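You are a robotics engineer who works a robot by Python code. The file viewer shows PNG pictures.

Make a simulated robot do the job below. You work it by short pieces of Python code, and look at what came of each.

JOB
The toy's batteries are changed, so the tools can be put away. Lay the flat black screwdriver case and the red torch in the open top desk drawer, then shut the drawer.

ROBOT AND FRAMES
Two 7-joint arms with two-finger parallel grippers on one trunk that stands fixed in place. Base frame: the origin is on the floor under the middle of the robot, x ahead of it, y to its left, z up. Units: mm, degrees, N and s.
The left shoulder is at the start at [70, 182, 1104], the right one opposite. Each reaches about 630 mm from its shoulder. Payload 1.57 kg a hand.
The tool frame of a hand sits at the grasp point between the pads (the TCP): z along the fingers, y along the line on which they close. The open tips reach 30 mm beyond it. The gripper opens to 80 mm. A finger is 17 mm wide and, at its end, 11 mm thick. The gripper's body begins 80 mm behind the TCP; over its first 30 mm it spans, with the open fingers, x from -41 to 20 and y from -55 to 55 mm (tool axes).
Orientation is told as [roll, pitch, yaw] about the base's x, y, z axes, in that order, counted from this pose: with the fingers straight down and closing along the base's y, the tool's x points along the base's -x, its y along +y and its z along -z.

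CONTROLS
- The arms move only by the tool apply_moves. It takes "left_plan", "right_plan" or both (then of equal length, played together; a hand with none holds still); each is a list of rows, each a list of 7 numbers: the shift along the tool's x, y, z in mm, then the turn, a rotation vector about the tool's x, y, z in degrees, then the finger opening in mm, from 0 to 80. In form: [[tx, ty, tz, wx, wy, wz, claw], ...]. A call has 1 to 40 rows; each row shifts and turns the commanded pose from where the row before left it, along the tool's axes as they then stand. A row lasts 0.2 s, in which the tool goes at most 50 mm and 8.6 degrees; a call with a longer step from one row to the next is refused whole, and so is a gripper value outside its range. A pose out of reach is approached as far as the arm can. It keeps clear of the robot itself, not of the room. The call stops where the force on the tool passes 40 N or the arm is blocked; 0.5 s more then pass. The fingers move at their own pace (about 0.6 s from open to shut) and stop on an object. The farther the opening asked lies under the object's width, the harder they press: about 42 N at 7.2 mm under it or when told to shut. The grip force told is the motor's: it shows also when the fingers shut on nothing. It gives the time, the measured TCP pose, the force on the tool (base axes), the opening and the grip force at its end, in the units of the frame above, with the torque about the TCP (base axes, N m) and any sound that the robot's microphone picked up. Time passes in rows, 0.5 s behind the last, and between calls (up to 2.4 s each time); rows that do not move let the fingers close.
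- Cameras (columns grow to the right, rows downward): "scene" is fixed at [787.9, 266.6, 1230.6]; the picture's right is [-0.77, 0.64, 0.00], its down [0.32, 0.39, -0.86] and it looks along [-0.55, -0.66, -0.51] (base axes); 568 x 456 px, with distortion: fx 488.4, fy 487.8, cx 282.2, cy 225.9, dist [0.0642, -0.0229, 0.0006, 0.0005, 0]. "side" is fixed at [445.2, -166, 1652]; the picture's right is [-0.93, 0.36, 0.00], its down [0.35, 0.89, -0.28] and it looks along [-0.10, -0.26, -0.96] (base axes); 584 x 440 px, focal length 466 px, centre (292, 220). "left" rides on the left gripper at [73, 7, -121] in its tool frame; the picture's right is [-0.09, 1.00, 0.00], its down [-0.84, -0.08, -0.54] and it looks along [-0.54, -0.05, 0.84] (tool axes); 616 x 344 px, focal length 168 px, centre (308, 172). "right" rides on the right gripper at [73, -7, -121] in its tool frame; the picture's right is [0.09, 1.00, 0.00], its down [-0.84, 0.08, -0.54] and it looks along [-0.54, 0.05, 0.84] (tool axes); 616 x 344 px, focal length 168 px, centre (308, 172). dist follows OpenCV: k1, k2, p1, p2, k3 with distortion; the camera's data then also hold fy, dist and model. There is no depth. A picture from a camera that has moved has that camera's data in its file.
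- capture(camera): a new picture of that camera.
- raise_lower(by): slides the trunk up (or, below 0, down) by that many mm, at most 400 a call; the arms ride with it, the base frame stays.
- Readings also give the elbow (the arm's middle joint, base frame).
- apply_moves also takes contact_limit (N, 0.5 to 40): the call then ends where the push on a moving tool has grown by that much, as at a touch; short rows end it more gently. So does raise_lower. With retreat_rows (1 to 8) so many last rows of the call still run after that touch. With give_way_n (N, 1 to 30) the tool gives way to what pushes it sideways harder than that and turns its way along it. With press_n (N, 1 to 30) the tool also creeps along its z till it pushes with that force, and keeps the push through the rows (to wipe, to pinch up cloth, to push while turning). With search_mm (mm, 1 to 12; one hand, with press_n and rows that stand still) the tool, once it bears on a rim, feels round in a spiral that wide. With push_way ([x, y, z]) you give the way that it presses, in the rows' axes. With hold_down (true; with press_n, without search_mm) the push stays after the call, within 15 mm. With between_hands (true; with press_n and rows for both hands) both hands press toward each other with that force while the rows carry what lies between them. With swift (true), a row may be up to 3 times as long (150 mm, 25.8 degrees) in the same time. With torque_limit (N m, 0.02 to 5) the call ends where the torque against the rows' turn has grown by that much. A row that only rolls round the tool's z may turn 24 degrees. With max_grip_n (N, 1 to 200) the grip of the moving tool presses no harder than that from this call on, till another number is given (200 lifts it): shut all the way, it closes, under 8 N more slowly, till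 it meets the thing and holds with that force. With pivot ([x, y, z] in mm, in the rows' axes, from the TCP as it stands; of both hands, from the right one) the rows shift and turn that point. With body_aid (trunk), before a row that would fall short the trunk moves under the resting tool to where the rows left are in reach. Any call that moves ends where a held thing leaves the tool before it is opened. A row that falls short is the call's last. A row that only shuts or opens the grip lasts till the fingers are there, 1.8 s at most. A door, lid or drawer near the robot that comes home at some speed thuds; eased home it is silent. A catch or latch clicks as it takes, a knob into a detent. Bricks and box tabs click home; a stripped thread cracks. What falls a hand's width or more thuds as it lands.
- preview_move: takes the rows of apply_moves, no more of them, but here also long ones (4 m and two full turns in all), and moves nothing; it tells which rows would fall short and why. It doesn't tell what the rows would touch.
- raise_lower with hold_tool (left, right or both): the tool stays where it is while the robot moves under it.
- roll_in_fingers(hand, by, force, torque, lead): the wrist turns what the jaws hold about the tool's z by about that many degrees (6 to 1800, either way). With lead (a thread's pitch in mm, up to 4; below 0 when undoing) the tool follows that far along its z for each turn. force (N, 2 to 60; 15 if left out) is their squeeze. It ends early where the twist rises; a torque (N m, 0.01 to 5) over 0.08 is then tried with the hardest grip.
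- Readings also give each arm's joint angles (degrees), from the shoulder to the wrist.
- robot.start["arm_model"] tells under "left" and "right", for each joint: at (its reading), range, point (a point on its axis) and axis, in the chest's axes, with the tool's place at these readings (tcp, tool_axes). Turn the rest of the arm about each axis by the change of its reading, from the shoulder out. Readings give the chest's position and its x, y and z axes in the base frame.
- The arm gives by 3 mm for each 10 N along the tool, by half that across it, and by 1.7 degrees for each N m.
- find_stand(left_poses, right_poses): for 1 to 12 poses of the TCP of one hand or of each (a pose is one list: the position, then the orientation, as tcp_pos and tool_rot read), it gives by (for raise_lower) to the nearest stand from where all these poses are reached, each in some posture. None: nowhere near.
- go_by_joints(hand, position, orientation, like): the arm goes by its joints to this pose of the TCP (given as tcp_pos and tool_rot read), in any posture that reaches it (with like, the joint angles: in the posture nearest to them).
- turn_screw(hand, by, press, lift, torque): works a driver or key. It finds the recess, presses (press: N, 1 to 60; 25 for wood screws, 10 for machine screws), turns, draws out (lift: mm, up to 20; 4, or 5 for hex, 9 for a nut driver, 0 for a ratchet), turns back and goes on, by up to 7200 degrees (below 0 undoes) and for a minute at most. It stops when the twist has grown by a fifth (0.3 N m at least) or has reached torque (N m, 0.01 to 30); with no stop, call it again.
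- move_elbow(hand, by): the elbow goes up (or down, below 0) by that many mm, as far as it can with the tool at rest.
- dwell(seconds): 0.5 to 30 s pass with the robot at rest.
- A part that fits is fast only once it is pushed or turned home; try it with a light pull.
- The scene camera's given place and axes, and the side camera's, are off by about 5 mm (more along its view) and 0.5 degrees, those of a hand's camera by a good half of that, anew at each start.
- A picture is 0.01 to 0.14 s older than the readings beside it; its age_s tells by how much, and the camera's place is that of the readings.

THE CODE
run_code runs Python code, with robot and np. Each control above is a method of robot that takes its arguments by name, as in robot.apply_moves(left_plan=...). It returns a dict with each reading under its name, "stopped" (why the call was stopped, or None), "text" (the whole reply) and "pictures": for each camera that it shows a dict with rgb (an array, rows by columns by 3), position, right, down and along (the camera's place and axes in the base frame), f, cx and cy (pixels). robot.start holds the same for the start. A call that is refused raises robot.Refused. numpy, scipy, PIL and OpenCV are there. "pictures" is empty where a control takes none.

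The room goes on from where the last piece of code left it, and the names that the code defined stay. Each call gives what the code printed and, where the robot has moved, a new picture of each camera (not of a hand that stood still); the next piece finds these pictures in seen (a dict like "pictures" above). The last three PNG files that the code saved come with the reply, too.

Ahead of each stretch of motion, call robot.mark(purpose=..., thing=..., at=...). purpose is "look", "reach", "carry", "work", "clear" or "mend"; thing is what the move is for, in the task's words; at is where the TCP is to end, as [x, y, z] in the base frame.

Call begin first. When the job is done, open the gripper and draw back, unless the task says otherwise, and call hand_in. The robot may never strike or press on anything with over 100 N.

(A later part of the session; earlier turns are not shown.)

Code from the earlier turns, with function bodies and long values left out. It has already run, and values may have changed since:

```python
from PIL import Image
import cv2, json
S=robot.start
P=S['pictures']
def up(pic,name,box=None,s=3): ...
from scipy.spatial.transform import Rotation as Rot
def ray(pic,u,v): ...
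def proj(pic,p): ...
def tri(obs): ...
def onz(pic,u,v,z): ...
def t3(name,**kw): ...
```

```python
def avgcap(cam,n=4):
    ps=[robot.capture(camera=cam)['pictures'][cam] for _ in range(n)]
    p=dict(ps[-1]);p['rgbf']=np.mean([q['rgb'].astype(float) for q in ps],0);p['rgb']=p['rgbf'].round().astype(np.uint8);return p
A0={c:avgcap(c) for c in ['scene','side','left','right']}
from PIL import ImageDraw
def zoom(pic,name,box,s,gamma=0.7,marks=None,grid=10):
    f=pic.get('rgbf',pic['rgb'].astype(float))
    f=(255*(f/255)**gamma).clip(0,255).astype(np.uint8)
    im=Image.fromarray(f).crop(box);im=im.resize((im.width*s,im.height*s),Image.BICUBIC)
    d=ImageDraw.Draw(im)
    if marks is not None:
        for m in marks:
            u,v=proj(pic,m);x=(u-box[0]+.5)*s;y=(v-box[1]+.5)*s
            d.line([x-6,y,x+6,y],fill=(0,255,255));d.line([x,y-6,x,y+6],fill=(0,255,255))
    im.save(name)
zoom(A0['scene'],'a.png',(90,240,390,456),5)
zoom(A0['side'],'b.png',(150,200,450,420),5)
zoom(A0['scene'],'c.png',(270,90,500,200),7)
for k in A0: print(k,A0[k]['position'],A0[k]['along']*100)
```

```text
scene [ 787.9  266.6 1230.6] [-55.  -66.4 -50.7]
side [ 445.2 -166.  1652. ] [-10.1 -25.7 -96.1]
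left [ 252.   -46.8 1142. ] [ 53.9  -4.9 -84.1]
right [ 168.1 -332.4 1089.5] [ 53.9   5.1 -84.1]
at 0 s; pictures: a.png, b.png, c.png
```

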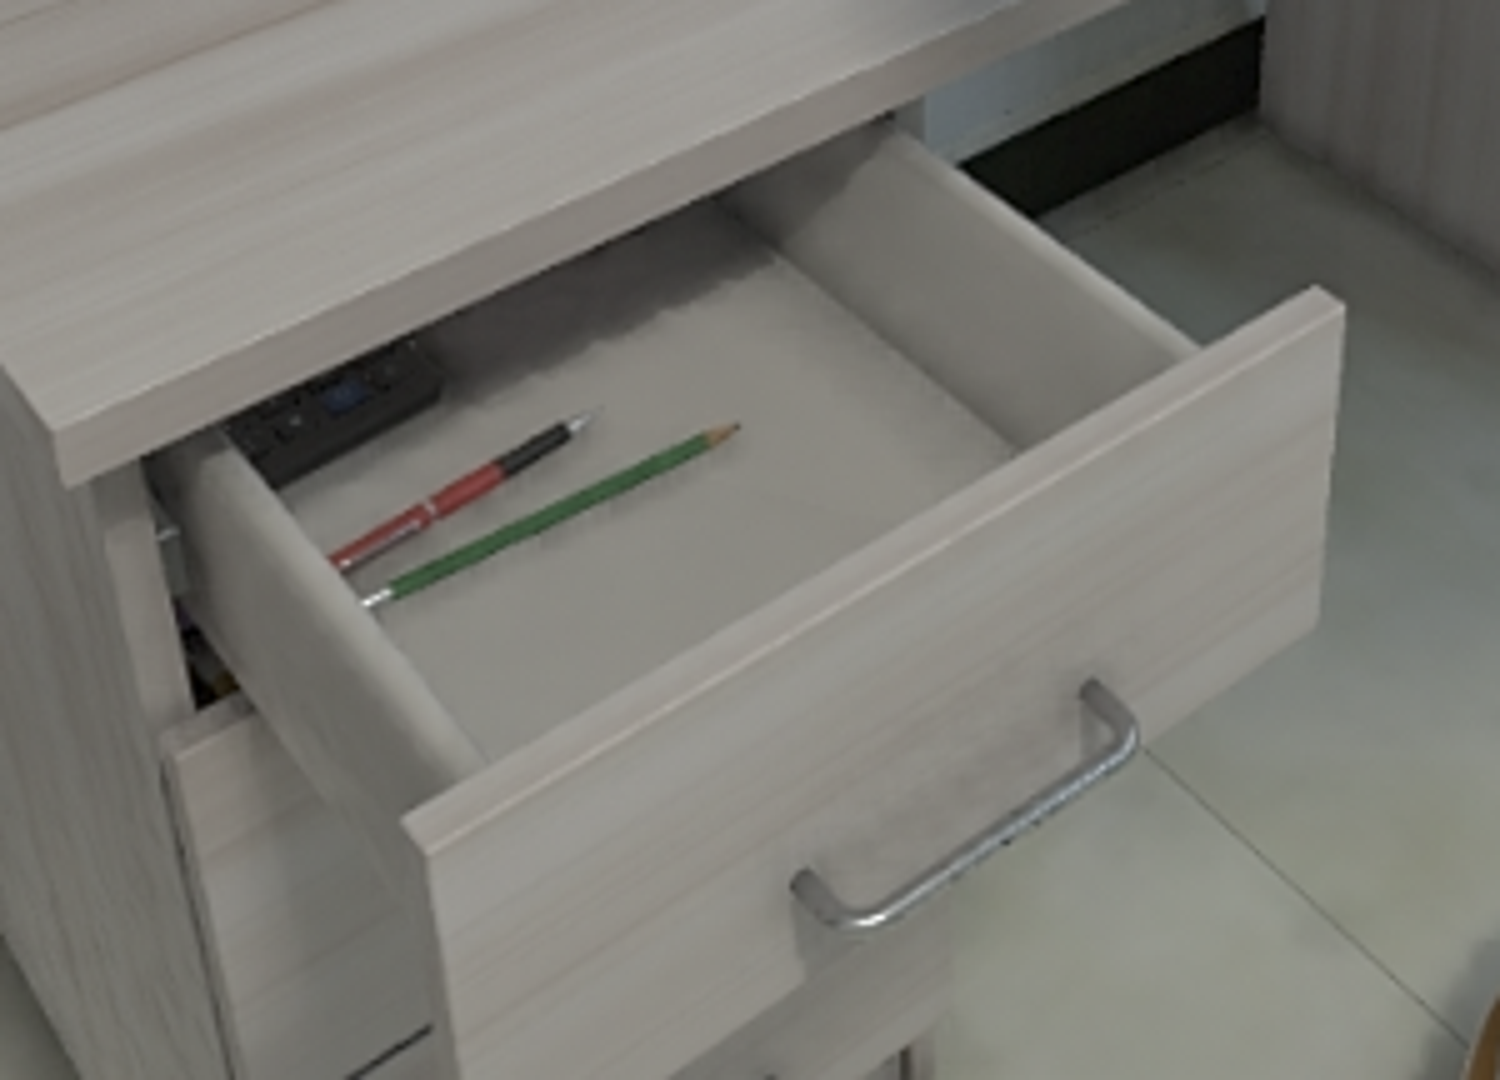

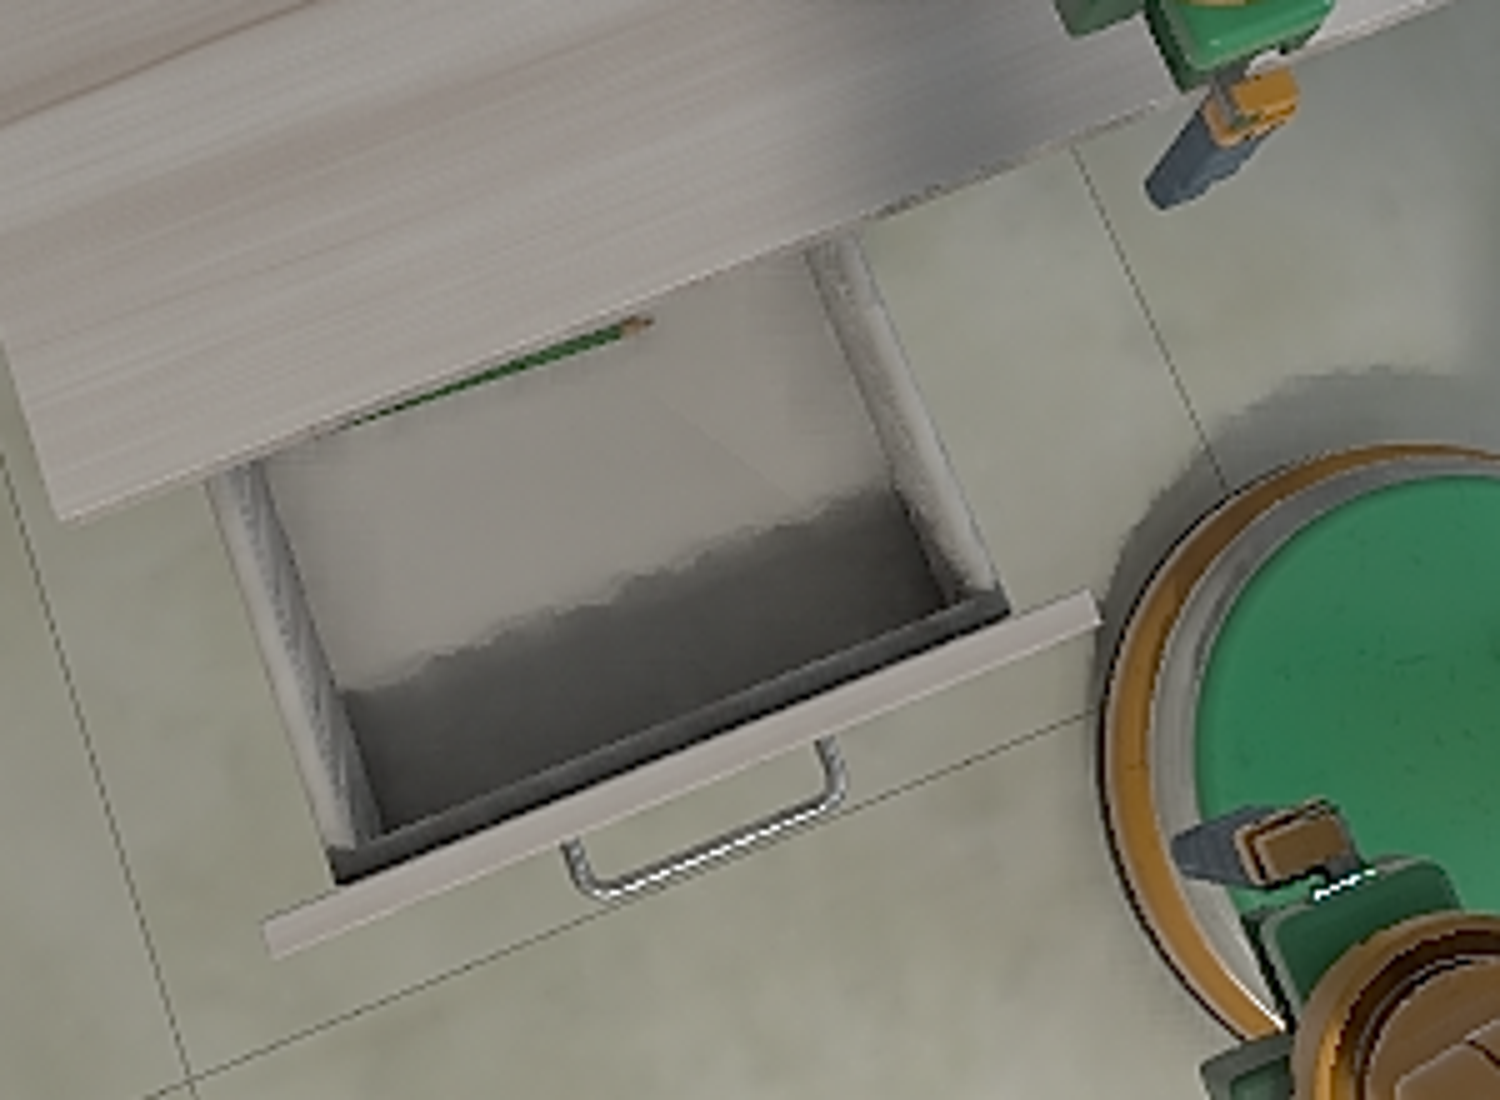

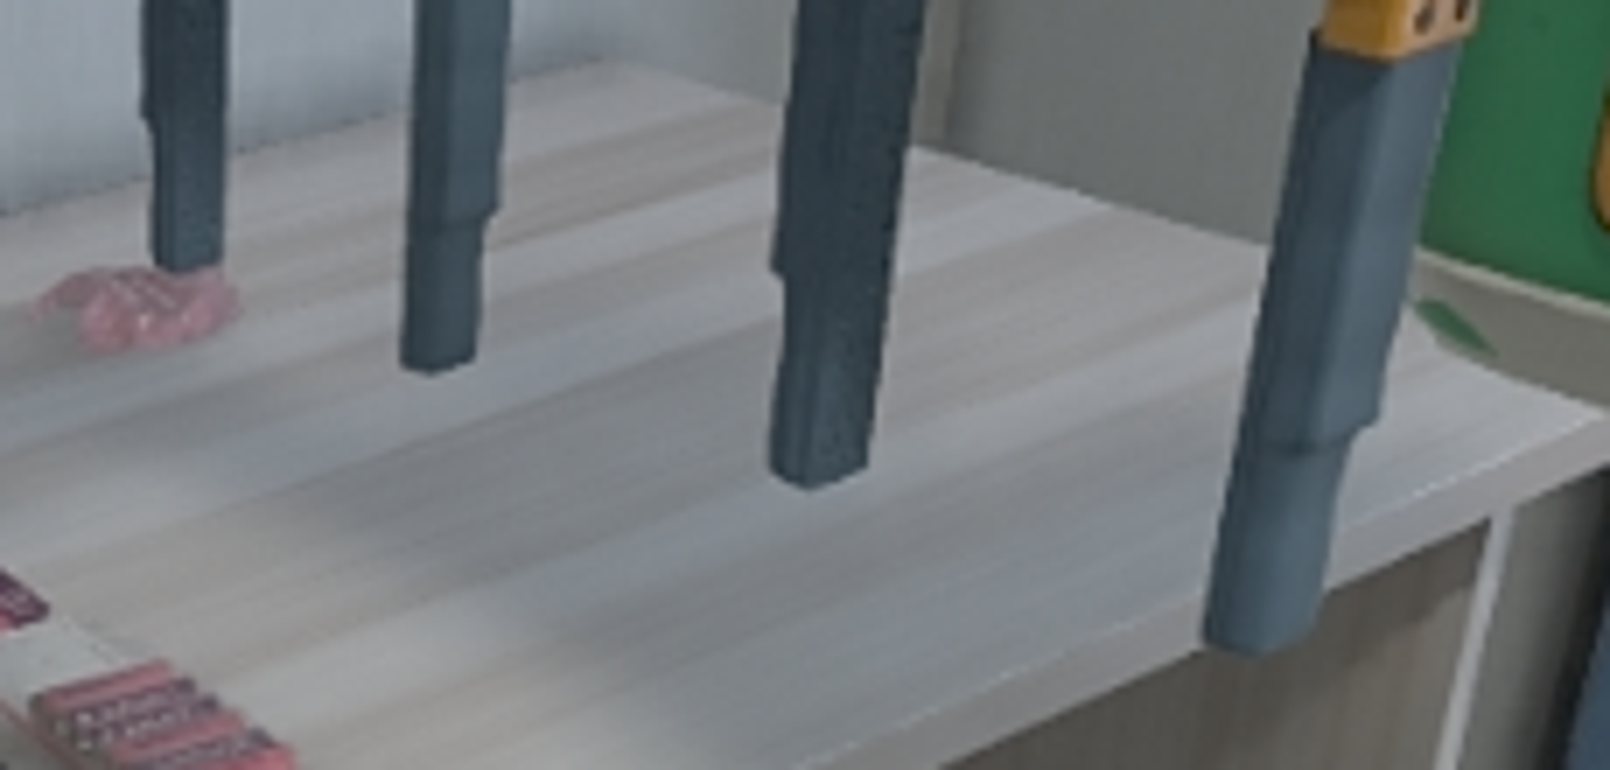

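```python
from scipy.optimize import least_squares
def Z(x,y,box,s): return (box[0]+x/s,box[1]+y/s)
f3=lambda x,y:(x/3,y/3)
sa=lambda x,y:Z(x,y,(90,240),5); sb=lambda x,y:Z(x,y,(150,200),5); sc=lambda x,y:Z(x,y,(270,90),7)
l5=lambda x,y:(x/5,y/5); sd7=lambda x,y:Z(x,y,(140,80),7); sn7=lambda x,y:Z(x,y,(70,150),7)
PT={
'deskF':dict(scene=sa(55,433),side=sb(60,520),right=f3(869,694)),
'deskB':dict(scene=f3(2,571),side=f3(263,182),right=f3(305,661),left=l5(352,1103)),
'fo1':dict(scene=sa(428,853),side=sb(274,958),left=l5(1424,974)),
'fi1':dict(scene=sa(402,820),side=sb(262,922),left=l5(1400,974)),
'fo2':dict(scene=sa(1345,305),side=sb(1102,622),right=f3(1120,371)),
'fi2':dict(scene=sa(1316,285),side=sb(1088,589),left=l5(1268,405)),
'cA':dict(scene=sn7(1084,232),side=sd7(1126,267)),
'cB':dict(scene=sn7(1250,196),side=sd7(1322,241),left=l5(92,270)),
'cDb':dict(scene=sn7(1283,492),side=sd7(1206,779),left=l5(646,494)),
'cCb':dict(scene=sn7(1470,443),left=l5(585,338)),
'switch':dict(scene=sn7(418,337),side=sd7(428,386),right=f3(507,562),left=l5(481,885)),
'pencil':dict(scene=sa(740,426),side=sb(655,320),left=l5(1092,612)),
'pen':dict(scene=sa(603,409),left=l5(1056,680)),
'h1':dict(scene=sa(802,882),left=l5(1414,758)),
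'h2':dict(scene=sa(1090,690),left=l5(1382,592)),
'batA':dict(scene=sn7(1268,180),side=sd7(1360,162),right=f3(384,109)),
'batB':dict(scene=sn7(1393,142),side=sd7(1518,118)),
'batC':dict(scene=sn7(1562,415),right=f3(741,205),left=l5(528,228)),
'wheel1':dict(scene=sn7(985,184),side=sd7(1048,152),right=f3(383,290)),
'wheel2':dict(scene=sn7(1236,131),side=sd7(1350,73),right=f3(311,84)),
}
KN=[('scene',sc(188,262),[242.1,-370.7,937.9]),('scene',sc(438,361),[242.1,-279.7,937.9]),('scene',sc(819,470),[323.7,-100,989.8]),('scene',sc(1258,636),[323.7,-9,989.8]),
('side',sb(1165,193),[242.1,-279.7,937.9]),('side',sb(1187,853),[323.7,-100,989.8]),('left',l5(428,380),[242.1,-279.7,937.9])]
cams=['scene','side','left','right']
def corr(pic,d):
    q=dict(pic);R=Rot.from_rotvec(np.radians(d[3:])).as_matrix()
    B=np.array([pic['right'],pic['down'],pic['along']]).T
    q['position']=pic['position']+B@d[:3]
    B2=B@R
    q['right'],q['down'],q['along']=B2.T
    return q
names=list(PT)
X0=np.array([tri([(A0[c],*uv) for c,uv in PT[n].items()])[0] for n in names])
def res(x,show=False):
    D=x[:24].reshape(4,6);X=x[24:].reshape(-1,3);C={c:corr(A0[c],D[i]) for i,c in enumerate(cams)};r=[]
    for i,c in enumerate(cams):
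        k=1 if i<2 else .55
        r+=list(D[i]/(k*np.array([3.5,3.5,6,.35,.35,.35])))
    for n,p in zip(names,X):
        for c,uv in PT[n].items():
            e=(proj(C[c],p)-uv);r+=list(e/.5)
            if show and np.abs(e).max()>.7:print(n,c,e)
    for c,uv,p in KN:
        e=proj(C[c],p)-uv;r+=list(e/1.0)
        if show:print('KN',c,e)
    g=dict(zip(names,X))
    r+=[(g['deskF'][2]-g['deskB'][2])/.5,(g['fo1'][2]-g['fo2'][2])/.5,(g['fi1'][2]-g['fi2'][2])/.5,(g['fi1'][2]-g['fo1'][2])/.5,(g['batA'][2]-g['deskF'][2]-.5)/1,(g['batC'][2]-g['deskF'][2]-.5)/1]
    return np.array(r)
sol=least_squares(res,np.r_[np.zeros(24),X0.ravel()],loss='soft_l1')
res(sol.x,True)
DC=dict(zip(cams,sol.x[:24].reshape(4,6)))
for c in cams: print(c,np.round(DC[c],2).tolist())
for n,p in zip(names,sol.x[24:].reshape(-1,3)):print(n,p)
C0={c:corr(A0[c],DC[c]) for c in cams}
```

```text
KN scene [-0.4  0.4]
KN scene [-0.4  0.4]
KN scene [0.  0.2]
KN scene [-0.1  0.1]
KN side [ 0.9 -0.1]
KN side [ 3.4 -0.7]
KN left [-0.3  0.6]
scene [-1.24, -1.09, 0.33, -0.16, -0.67, 0.07]
side [2.74, -2.51, -3.34, 0.16, -0.08, -0.23]
left [-1.03, -0.61, 2.83, 0.04, -0.03, 0.07]
right [-0.23, -0.55, 0.1, -0.06, 0.03, -0.05]
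deskF [ 647.6 -349.9  721.3]
deskB [ 646.9 -948.9  721.2]
fo1 [ 625.4 -164.5  690.5]
fi1 [ 625.6 -178.8  690.4]
fo2 [ 273.2 -165.3  690.4]
fi2 [ 273.5 -178.9  690.4]
cA [ 243.2 -625.4  735.8]
cB [ 183.2 -612.2  735.6]
cDb [ 280.9 -462.8  722.1]
cCb [ 221.6 -446.2  724.3]
switch [ 459.8 -655.1  755.4]
pencil [ 391.9 -370.7  560.1]
pen [ 433.4 -407.1  568.3]
h1 [ 510.1 -163.1  587.1]
h2 [ 390.7 -162.8  587.3]
batA [ 156.8 -640.6  722.5]
batB [ 104.3 -635.1  725.3]
batC [ 185.1 -444.6  722. ]
wheel1 [ 252.4 -670.5  740.1]
wheel2 [ 149.9 -667.3  731.6]
at 0 s; pictures: none, as the robot has not moved
```

```python
def projv(pic,X):
    q=X-pic['position'];c=np.stack([q@pic['right'],q@pic['down'],q@pic['along']],-1)
    x=c[...,0]/c[...,2];y=c[...,1]/c[...,2]
    if 'dist' in pic:
        k1,k2,p1,p2,k3=pic['dist'];r2=x*x+y*y;k=1+k1*r2+k2*r2*r2
        x,y=x*k+2*p1*x*y+p2*(r2+2*x*x),y*k+p1*(r2+2*y*y)+2*p2*x*y
        return pic['cx']+pic['f']*x,pic['cy']+pic['fy']*y
    return pic['cx']+pic['f']*x,pic['cy']+pic['f']*y
def ortho(pic,z,xr,yr,s=3,gamma=.7,step=20):
    # columns: -x to the right ; rows: +y down
    xs=np.arange(xr[1],xr[0],-1/s);ys=np.arange(yr[0],yr[1],1/s)
    X=np.stack([*np.meshgrid(xs,ys),np.full((len(ys),len(xs)),z)],-1)
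    u,v=projv(pic,X)
    f=pic.get('rgbf',pic['rgb'].astype(float));f=(255*(f/255)**gamma).clip(0,255).astype(np.uint8)
    im=Image.fromarray(cv2.remap(f,(u-.5).astype(np.float32),(v-.5).astype(np.float32),cv2.INTER_CUBIC));d=ImageDraw.Draw(im,'RGBA')
    for x in range(int(np.ceil(xr[0]/step))*step,xr[1]+1,step):
        c=(xr[1]-x)*s;d.line([c,0,c,im.height],fill=(0,255,255,60));d.text((c+2,2),str(x),fill=(255,255,0))
    for y in range(int(np.ceil(yr[0]/step))*step,yr[1]+1,step):
        c=(y-yr[0])*s;d.line([0,c,im.width,c],fill=(0,255,255,60));d.text((2,c+2),str(y),fill=(255,255,0))
    return im
ortho(C0['side'],737,(80,580),(-760,-400)).save('a.png')
ortho(C0['right'],736,(80,580),(-760,-400)).save('b.png')
ortho(C0['side'],558,(240,680),(-420,-100)).save('c.png')
# drawer walls
for z in (555,560,565):
    print(z,'floor edge near wall',onz(C0['scene'],*sa(900,360),z),onz(C0['side'],*sb(898,490),z),'far wall',onz(C0['side'],*sb(338,692),z))
for z in (640,650,660,670):
    print(z,'near wall top outer',onz(C0['scene'],*sa(1100,268),z),onz(C0['side'],*sb(950,470),z),'far wall top inner',onz(C0['scene'],*sa(400,650),z),'far outer',onz(C0['side'],*sb(280,705),z))
print(onz(C0['side'],*sb(660,716),655),onz(C0['side'],*sb(668,742),655))
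print('handle',tri([(C0['scene'],*sa(865,922)),(C0['side'],*sb(605,893))]),tri([(C0['scene'],*sa(1128,750)),(C0['side'],*sb(832,802))]))
print('lower drawer corner',[onz(C0['scene'],*sa(176,762),z) for z in (500,510,520,530,540)])
print('front bottom corner',[onz(C0['scene'],*sa(1317,625),z) for z in (500,510,520,530,540)])
print('desk bottom corner',[onz(C0['scene'],*sa(68,490),z) for z in (690,695,700)])
```

```text
555 floor edge near wall [ 314.5 -366.3  555. ] [ 313.4 -254.9  555. ] far wall [ 587.9 -262.6  555. ]
560 floor edge near wall [ 318.  -361.6  560. ] [ 314.  -254.5  560. ] far wall [ 587.2 -262.2  560. ]
565 floor edge near wall [ 321.5 -357.   565. ] [ 314.6 -254.1  565. ] far wall [ 586.5 -261.7  565. ]
640 near wall top outer [ 282.  -280.2  640. ] [ 299.  -247.9  640. ] far wall top inner [ 580.2 -279.   640. ] far outer [ 601.1 -259.   640. ]
650 near wall top outer [ 290.6 -271.   650. ] [ 300.4 -247.1  650. ] far wall top inner [ 583.8 -269.8  650. ] far outer [ 599.6 -258.1  650. ]
660 near wall top outer [ 299.1 -261.7  660. ] [ 301.8 -246.3  660. ] far wall top inner [ 587.3 -260.6  660. ] far outer [ 598.  -257.1  660. ]
670 near wall top outer [ 307.7 -252.5  670. ] [ 303.2 -245.5  670. ] far wall top inner [ 590.8 -251.4  670. ] far outer [ 596.4 -256.2  670. ]
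[ 452.9 -196.4  655. ] [ 453.5 -185.4  655. ]
handle (array([ 503.2, -138.1,  587.9]), [1.0, 1.0]) (array([ 396.3, -137.1,  585.5]), [0.3, 0.3])
lower drawer corner [array([ 620.1, -412.3,  500. ]), array([ 622.4, -403.1,  510. ]), array([ 624.7, -393.8,  520. ]), array([ 627. , -384.5,  530. ]), array([ 629.3, -375.3,  540. ])]
front bottom corner [array([ 245.5, -188.7,  500. ]), array([ 252.9, -182.5,  510. ]), array([ 260.4, -176.3,  520. ]), array([ 267.8, -170.1,  530. ]), array([ 275.2, -163.9,  540. ])]
desk bottom corner [array([ 646. , -358.6,  690. ]), array([ 647.3, -352.8,  695. ]), array([ 648.6, -347. ,  700. ])]
at 0 s; pictures: a.png, b.png, c.png
```

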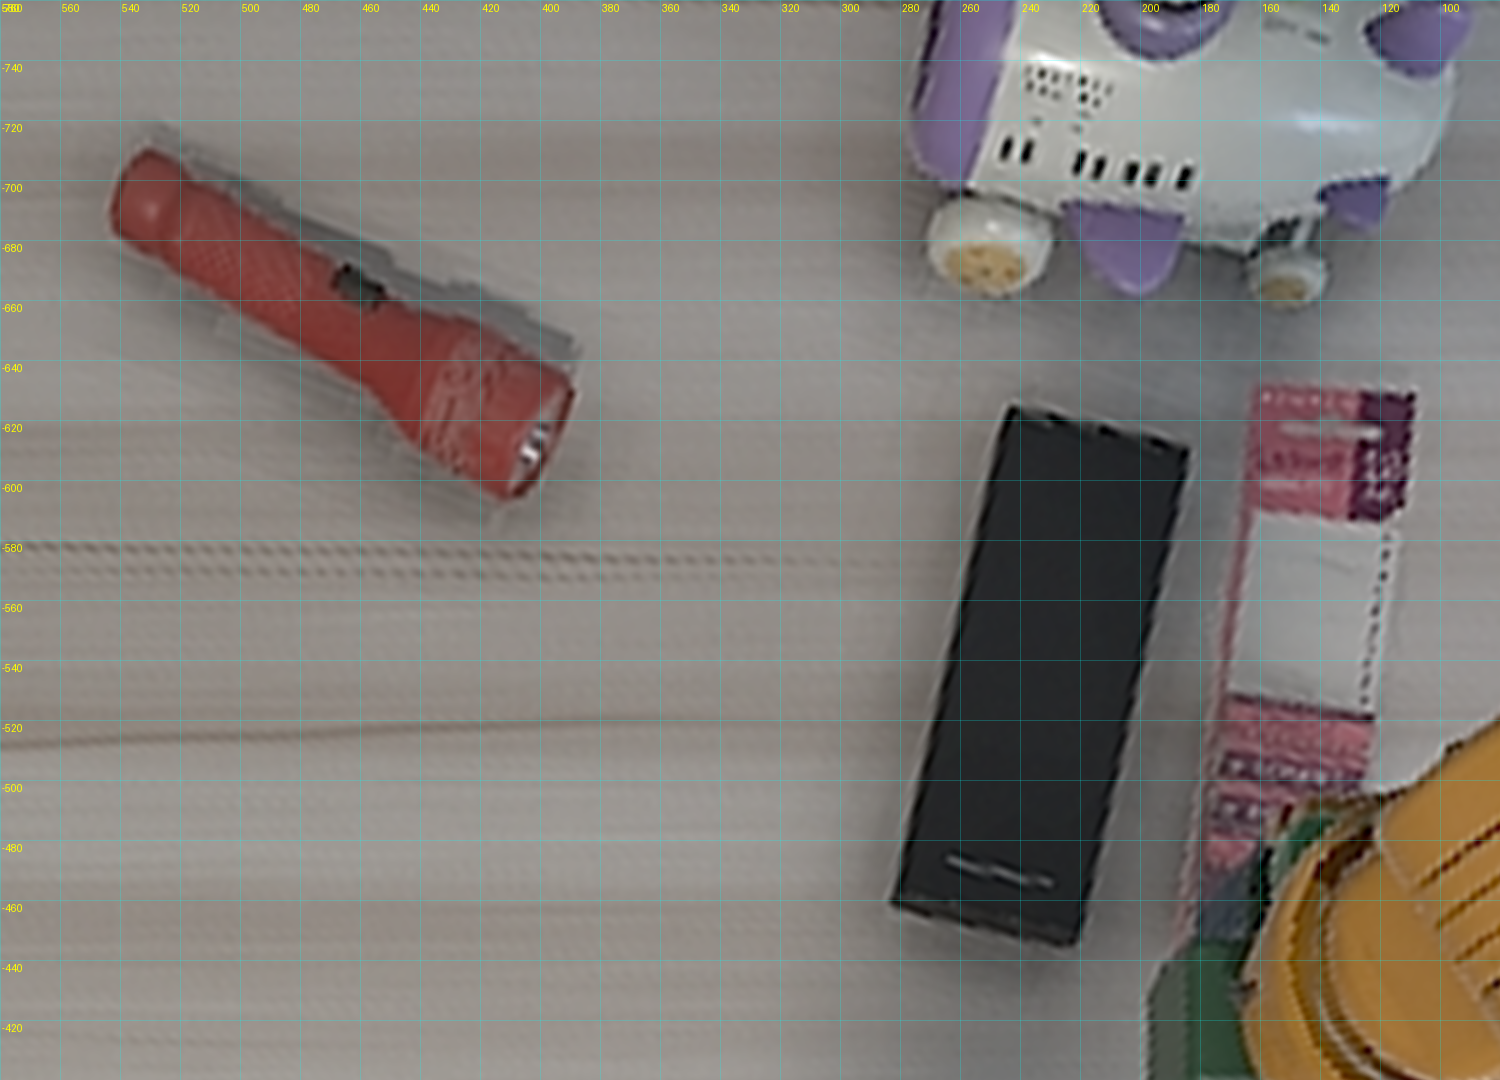

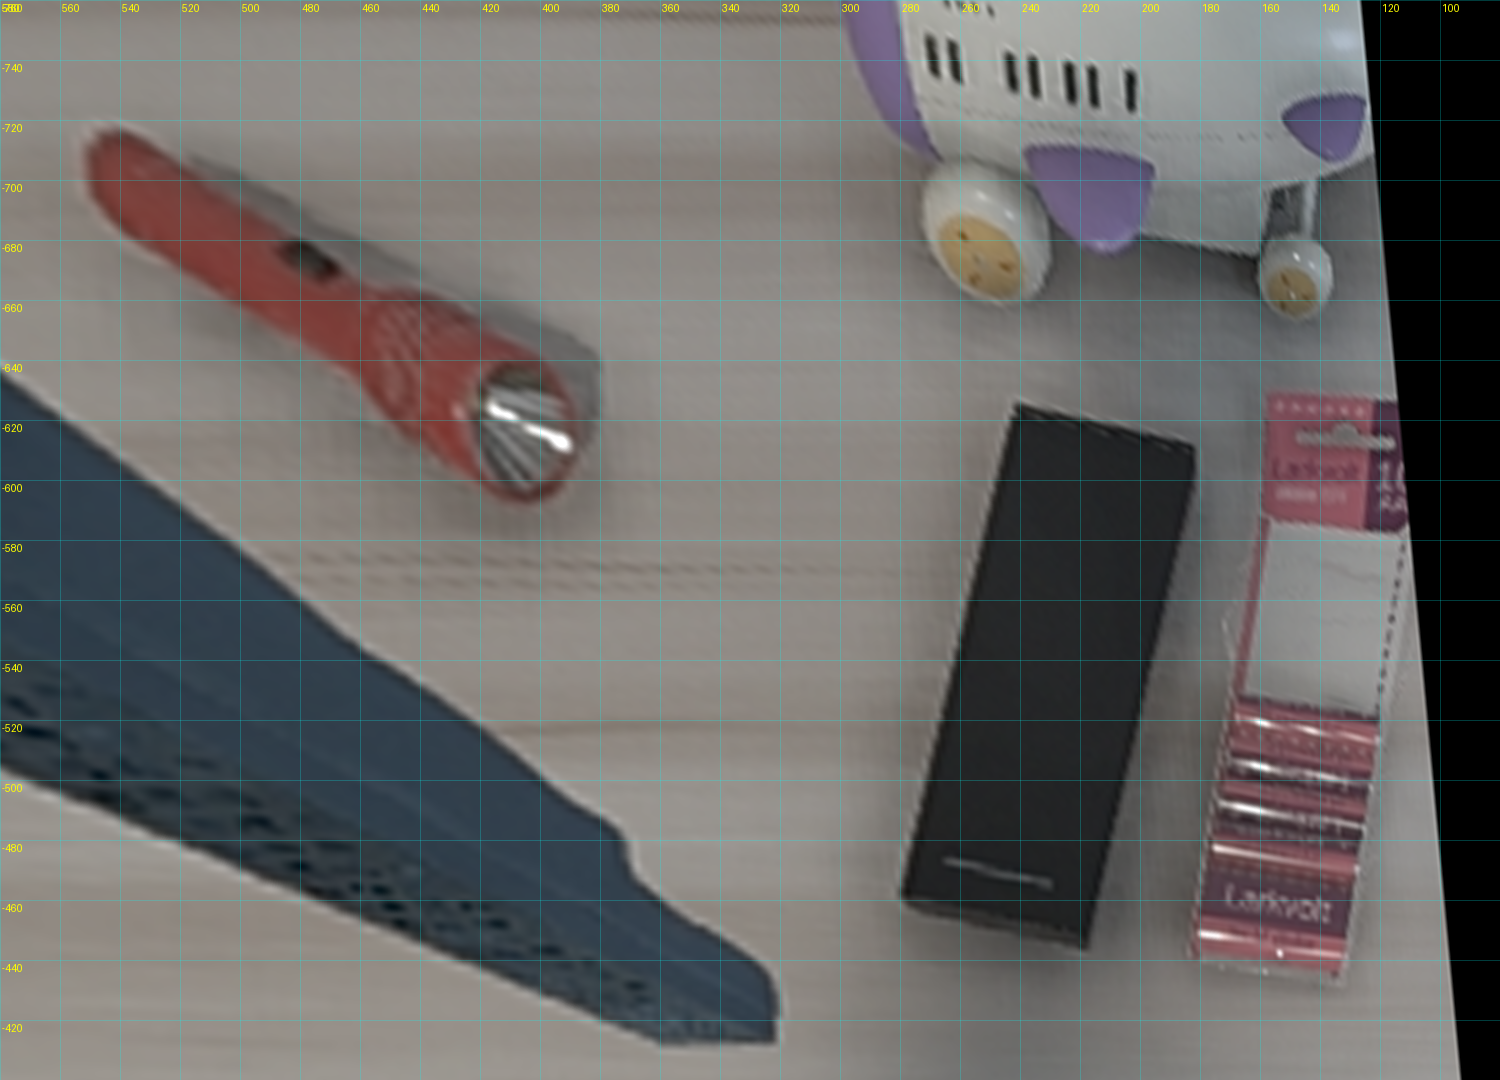

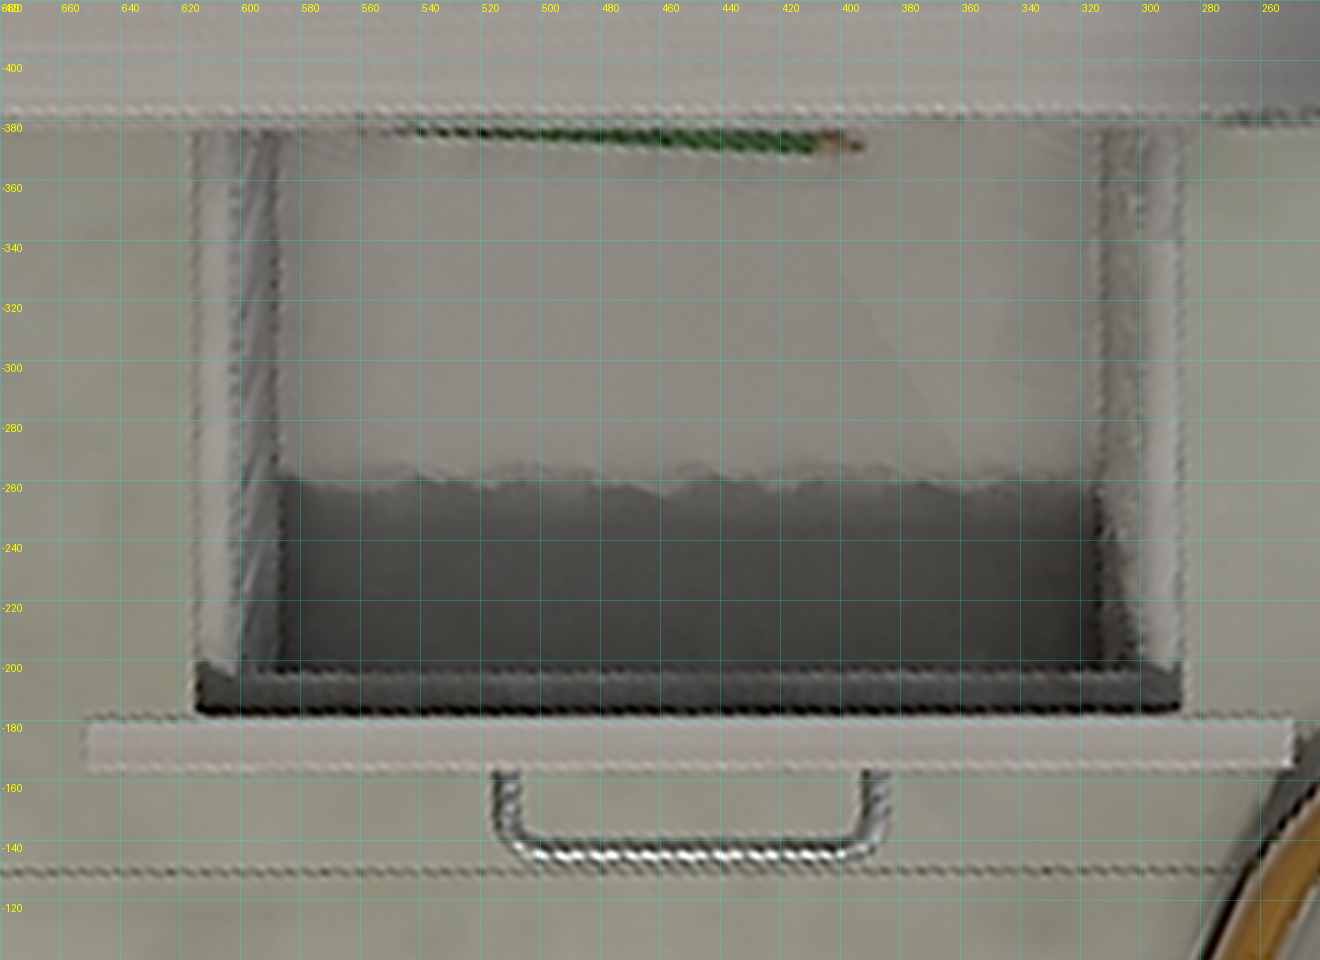

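```python
R0=np.diag([-1.,1,-1])
def Rof(rpy): return Rot.from_euler('xyz',rpy,degrees=True).as_matrix()@R0
def rpyof(R): return Rot.from_matrix(R@R0.T).as_euler('xyz',degrees=True)
AM=S['arm_model']
def fk(hand,q,chest):
    m=AM[hand];R=np.eye(3);t=np.zeros(3);pts=[];axs=[]
    for i in range(7):
        p=np.array(m['point'][i]);a=np.array(m['axis'][i]);a=a/np.linalg.norm(a)
        pts.append(R@p+t);axs.append(R@a)
        Ri=Rot.from_rotvec(a*np.radians(q[i]-m['at'][i])).as_matrix()
        t=t+R@(p-Ri@p);R=R@Ri
    CA=np.array(S['chest axes']).T
    w=lambda p:CA@p+chest
    return w(R@np.array(m['tcp'])+t),CA@R@np.array(m['tool_axes']).T,np.array([w(p) for p in pts])
ch=np.array(S['chest position'])
print(fk('right',S['right_joint angles'],ch))
for e in (2,10,20,30,40,50,60):
    q=list(AM['right']['at']);q[3]=e;pts=fk('right',q,ch)[2];print(e,np.linalg.norm(pts[5]-pts[1]))
def Rtool(yaw,tilt,roll=0,flip=False):
    # fingers lean toward heading 'yaw' by tilt; roll about heading
    R=Rot.from_euler('z',yaw,degrees=True).as_matrix()@Rot.from_euler('x',roll,degrees=True).as_matrix()@Rot.from_euler('y',-tilt,degrees=True).as_matrix()
    if flip:R=R@np.diag([-1.,-1,1])
    return R@R0
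for nm,G in (('head',[413,-621,748]),('neck',[452,-645,745]),('body',[475,-659,745])):
  for flip in (False,True):
    for t in (30,40,45,50,60,70):
        r=robot.find_stand(right_poses=[list(G)+list(rpyof(Rtool(-31.6,t,0,flip)))])
        print(nm,flip,t,r.get('by'),r['text'][:100] if t==45 else '')
zoom(A0['scene'],'a.png',(270,0,530,200),6)
zoom(A0['side'],'b.png',(340,40,584,260),6)
zoom(A0['side'],'c.png',(370,340,560,440),7)
```

```text
(array([ 239.5, -324.5,  969.7]), array([[-1.,  0.,  0.],
       [ 0.,  1., -0.],
       [-0., -0., -1.]]), array([[  70.2, -130.8, 1104.2],
       [  70.2, -183. , 1104.2],
       [  65.7, -248. , 1096.8],
       [  74.9, -402. , 1089.7],
       [ 134.4, -390.4, 1121. ],
       [ 239. , -324.2, 1179.7],
       [ 239.2, -324.3, 1124.7]]))
2 420.6004020316368
10 422.1970285760205
20 421.3048959429127
30 417.2114761612712
40 409.94807008081244
50 399.57023775836217
60 386.15740225173033
head False 30 None 
head False 40 None 
head False 45 None by: None
head False 50 None 
head False 60 -200.0 
head False 70 -300.0 
head True 30 None 
head True 40 None 
head True 45 None by: None
head True 50 None 
head True 60 -200.0 
head True 70 -300.0 
neck False 30 None 
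neck False 40 None 
neck False 45 None by: None
neck False 50 None 
neck False 60 None 
neck False 70 None 
neck True 30 None 
neck True 40 None 
neck True 45 None by: None
neck True 50 None 
neck True 60 None 
neck True 70 None 
body False 30 None 
body False 40 None 
body False 45 None by: None
body False 50 None 
body False 60 None 
body False 70 None 
body True 30 None 
body True 40 None 
body True 45 None by: None
body True 50 None 
body True 60 None 
body True 70 None
at 0 s; pictures: scene, side, a.png, b.png, c.png
```

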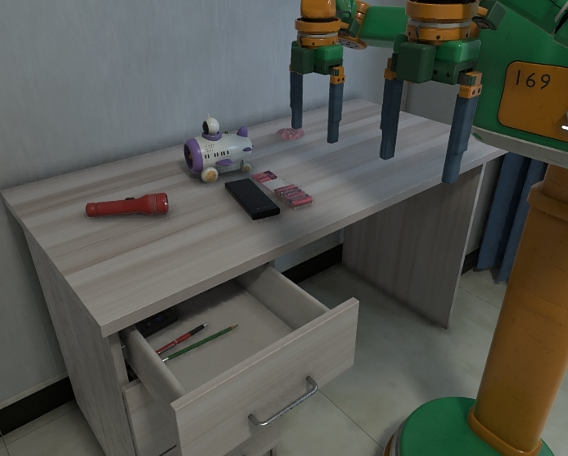

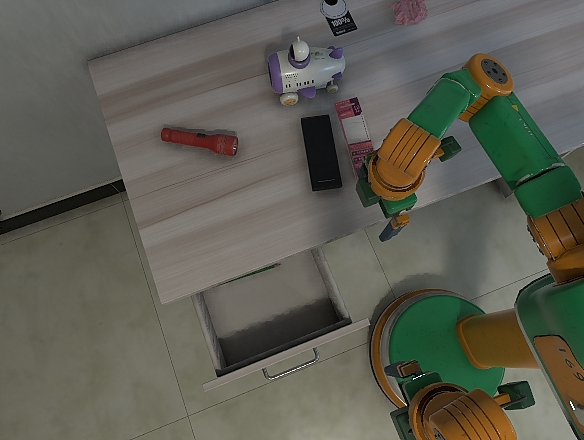

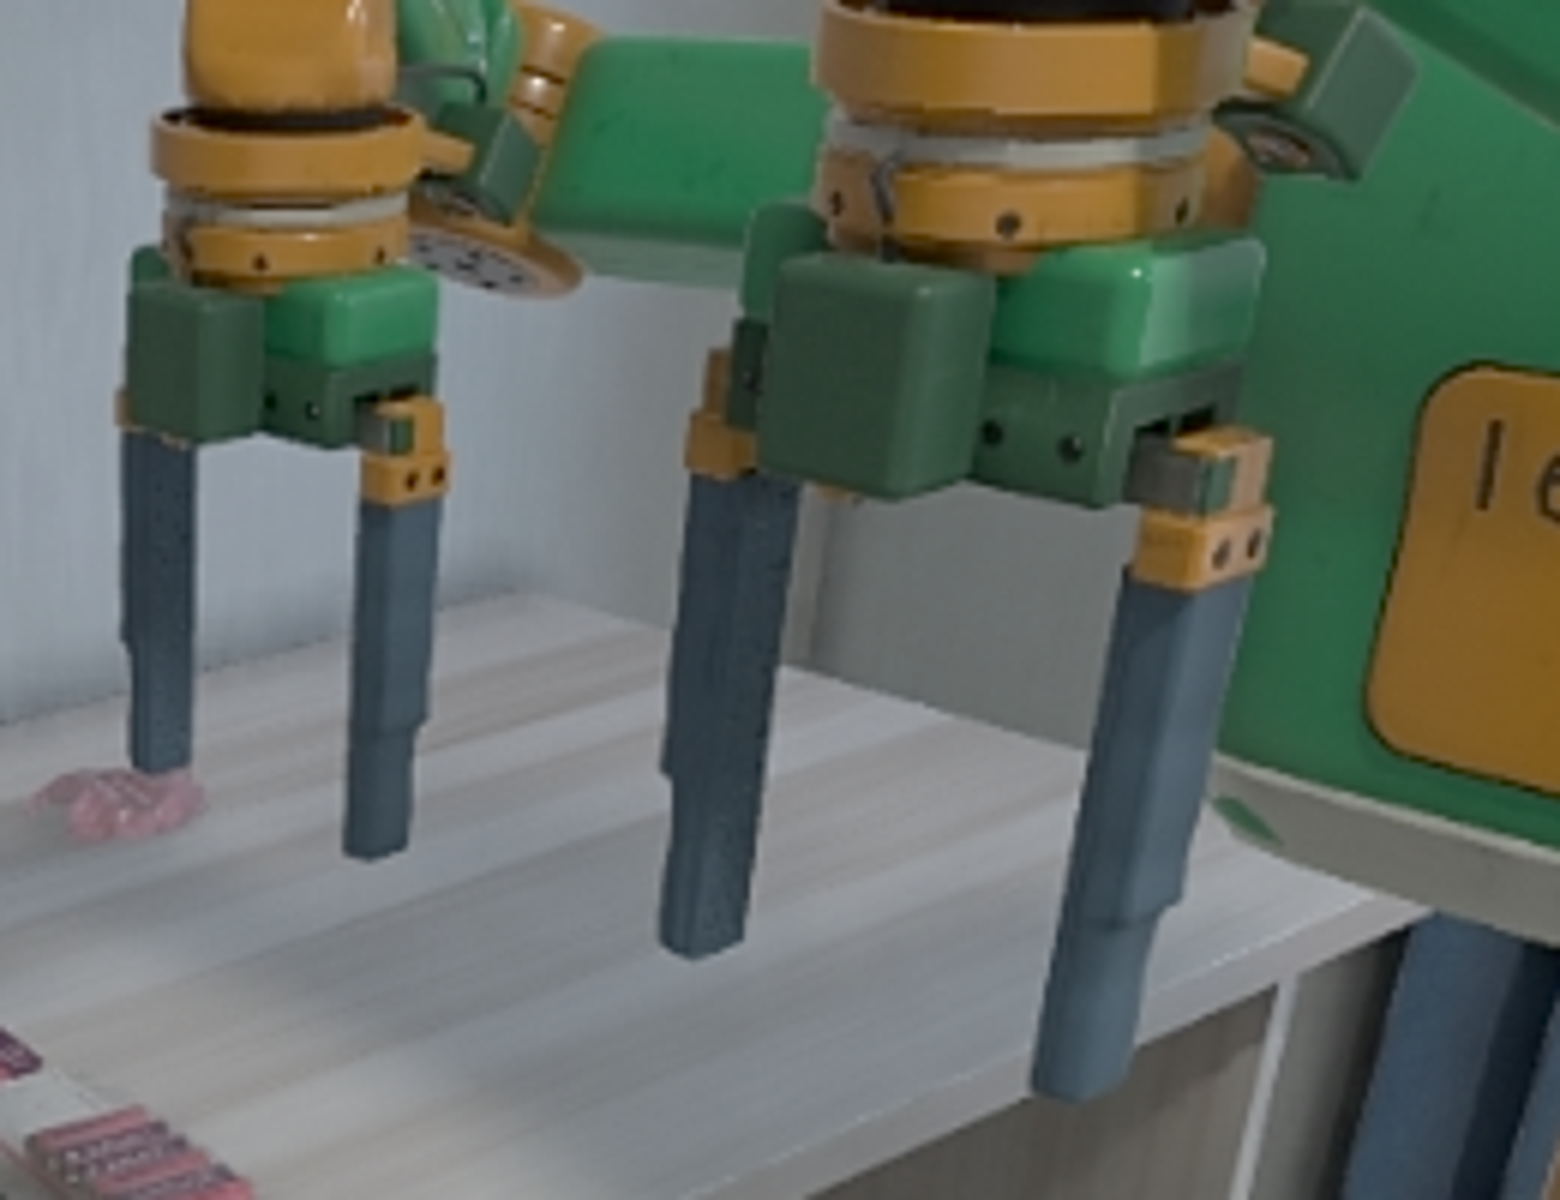

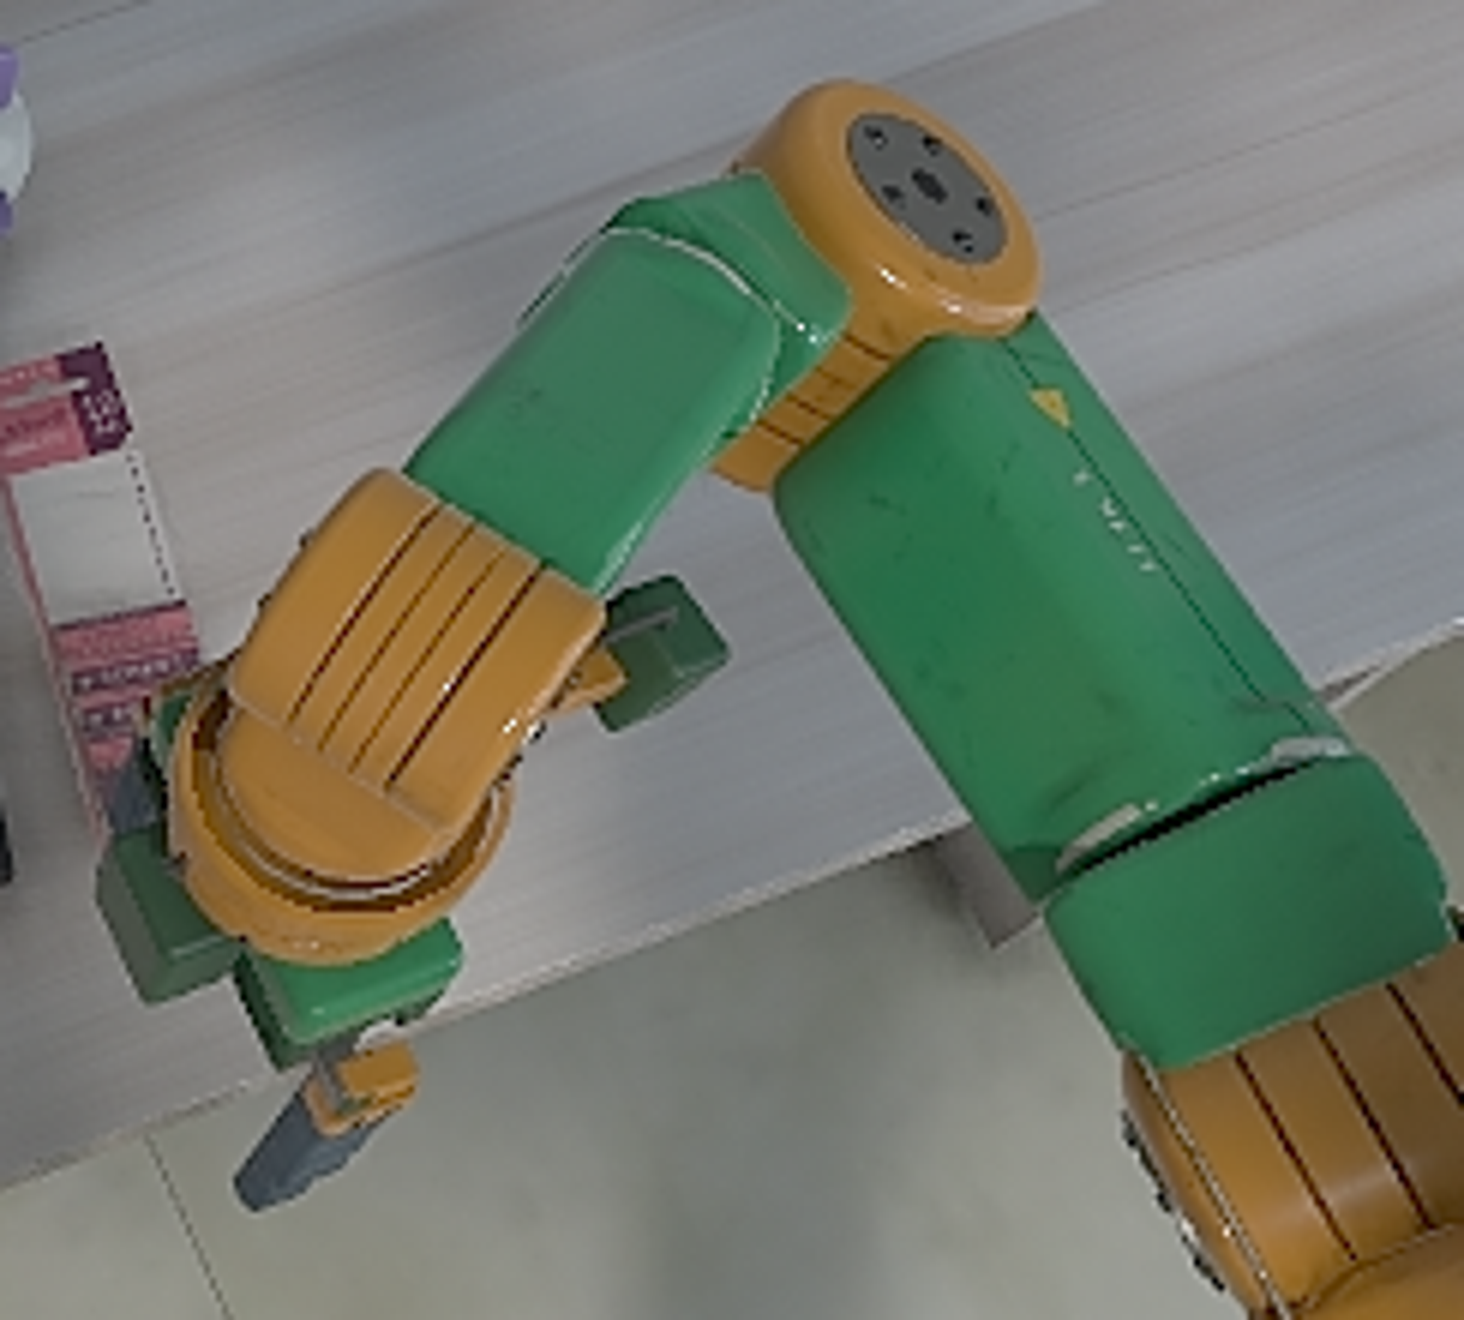

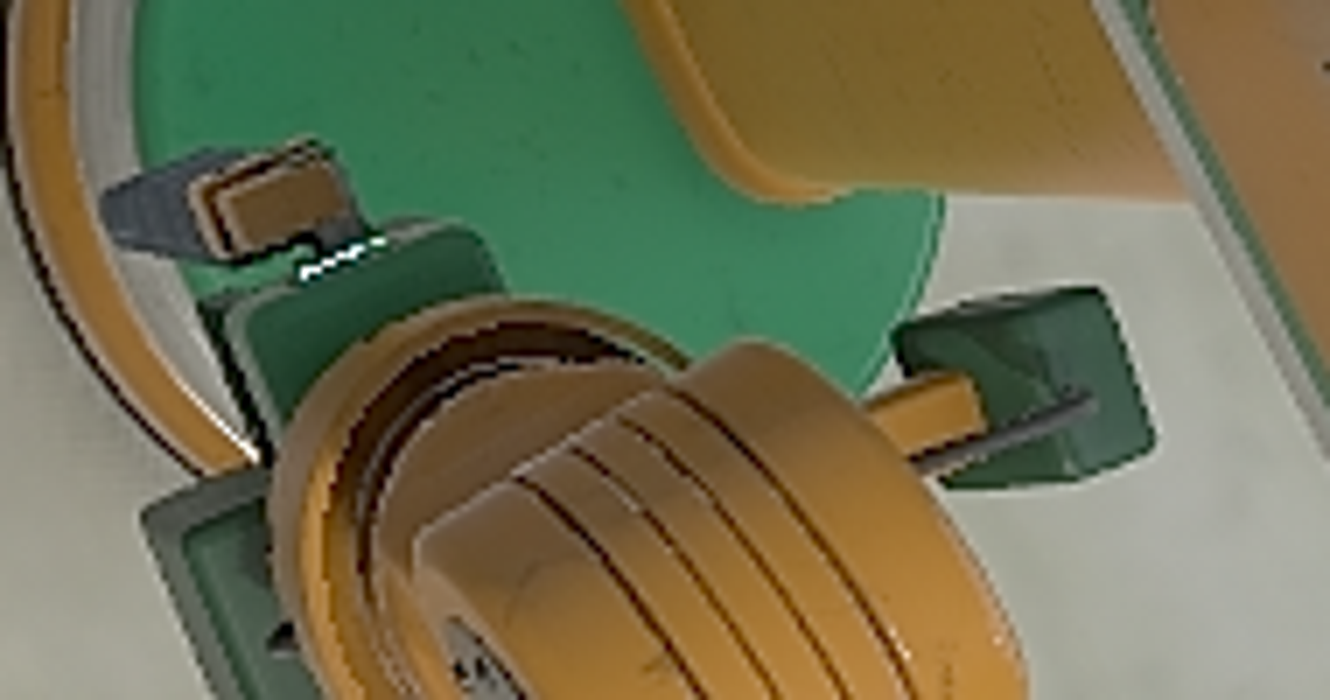

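```python
from scipy.spatial.transform import Slerp
def rows_between(p0,Ra,poses):
    rows=[];p=np.array(p0,float);R=Ra
    for (q,Q,w) in poses:
        rows.append(list(R.T@(np.array(q)-p))+list(Rot.from_matrix(R.T@Q).as_rotvec(degrees=True))+[float(w)]);p=np.array(q,float);R=Q
    return [[float(a) for a in r] for r in rows]
pr=np.array(S['right_tcp_pos']);Rr=Rof(S['right_tool_rot'])
for t in (40,45,48,52):
  for off in (0,12):
    Q=Rtool(-31.6,t);G=np.array([413,-621,743+210])-off*Q[:,2]
    r=robot.preview_move(right_plan=rows_between(pr,Rr,[(G,Q,80)]))
    W=G-210*Q[:,2]
    print(t,off,np.linalg.norm(W-[70.2,-183,1104]).round(),r['text'])
print(r.keys())
for yaw in (-31.6,-40,-52):
  for t in (42,45,48,51,54,57):
    Q=Rtool(yaw,t,0,True);G=np.array([413,-621,743])-12*Q[:,2]
    print(yaw,t,robot.find_stand(right_poses=[list(G)+list(rpyof(Q))]).get('by'),np.linalg.norm(G-210*Q[:,2]-[70.2,-183,904]).round())
```

```text
40 0 432.0 right hand would fall short: row 1 (row 1: joint 1, 7 at its end (1 is at the shoulder); short by 154.0 mm and 23.0 degrees; no clear posture reaches the last pose from here; it does with the tool turned by [-12.0, -5.0, -7.0] degrees about the base axes; with body_aid the robot looks for a place from which the rows are in reach)
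40 12 426.0 right hand would fall short: row 1 (row 1: joint 1, 7 at its end (1 is at the shoulder); short by 146.0 mm and 21.0 degrees; no clear posture reaches the last pose from here; it does with the tool turned by [-8.0, -13.0, 0.0] degrees about the base axes; with body_aid the robot looks for a place from which the rows are in reach)
45 0 420.0 right hand would fall short: row 1 (row 1: joint 1, 7 at its end (1 is at the shoulder); short by 138.0 mm and 22.0 degrees; another posture of the arm reaches the last pose; with body_aid the robot looks for a place from which the rows are in reach)
45 12 413.0 right hand would fall short: row 1 (row 1: joint 1, 7 at its end (1 is at the shoulder); short by 121.0 mm and 20.0 degrees; another posture of the arm reaches the last pose; with body_aid the robot looks for a place from which the rows are in reach)
48 0 414.0 right hand would fall short: row 1 (row 1: joint 1, 7 at its end (1 is at the shoulder); short by 125.0 mm and 20.0 degrees; another posture of the arm reaches the last pose; with body_aid the robot looks for a place from which the rows are in reach)
48 12 406.0 right hand would fall short: row 1 (row 1: joint 1, 7 at its end (1 is at the shoulder); short by 108.0 mm and 18.0 degrees; another posture of the arm reaches the last pose; with body_aid the robot looks for a place from which the rows are in reach)
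52 0 406.0 right hand would fall short: row 1 (row 1: joint 1, 7 at its end (1 is at the shoulder); short by 95.0 mm and 17.0 degrees; another posture of the arm reaches the last pose; with body_aid the robot looks for a place from which the rows are in reach)
52 12 397.0 right hand would fall short: row 1 (row 1: joint 1, 7 at its end (1 is at the shoulder); short by 74.0 mm and 14.0 degrees; another posture of the arm reaches the last pose; with body_aid the robot looks for a place from which the rows are in reach)
dict_keys(['stopped', 'text', 'right hand would fall short', 'pictures'])
-31.6 42 None 420.0
-31.6 45 None 413.0
-31.6 48 None 406.0
-31.6 51 -200.0 400.0
-31.6 54 -200.0 394.0
-31.6 57 -200.0 389.0
-40 42 None 412.0
-40 45 None 404.0
-40 48 -200.0 396.0
-40 51 -200.0 390.0
-40 54 -200.0 384.0
-40 57 -200.0 378.0
-52 42 None 408.0
-52 45 -200.0 399.0
-52 48 -200.0 391.0
-52 51 -200.0 384.0
-52 54 -200.0 378.0
-52 57 -200.0 372.0
at 0 s; pictures: scene, side
```

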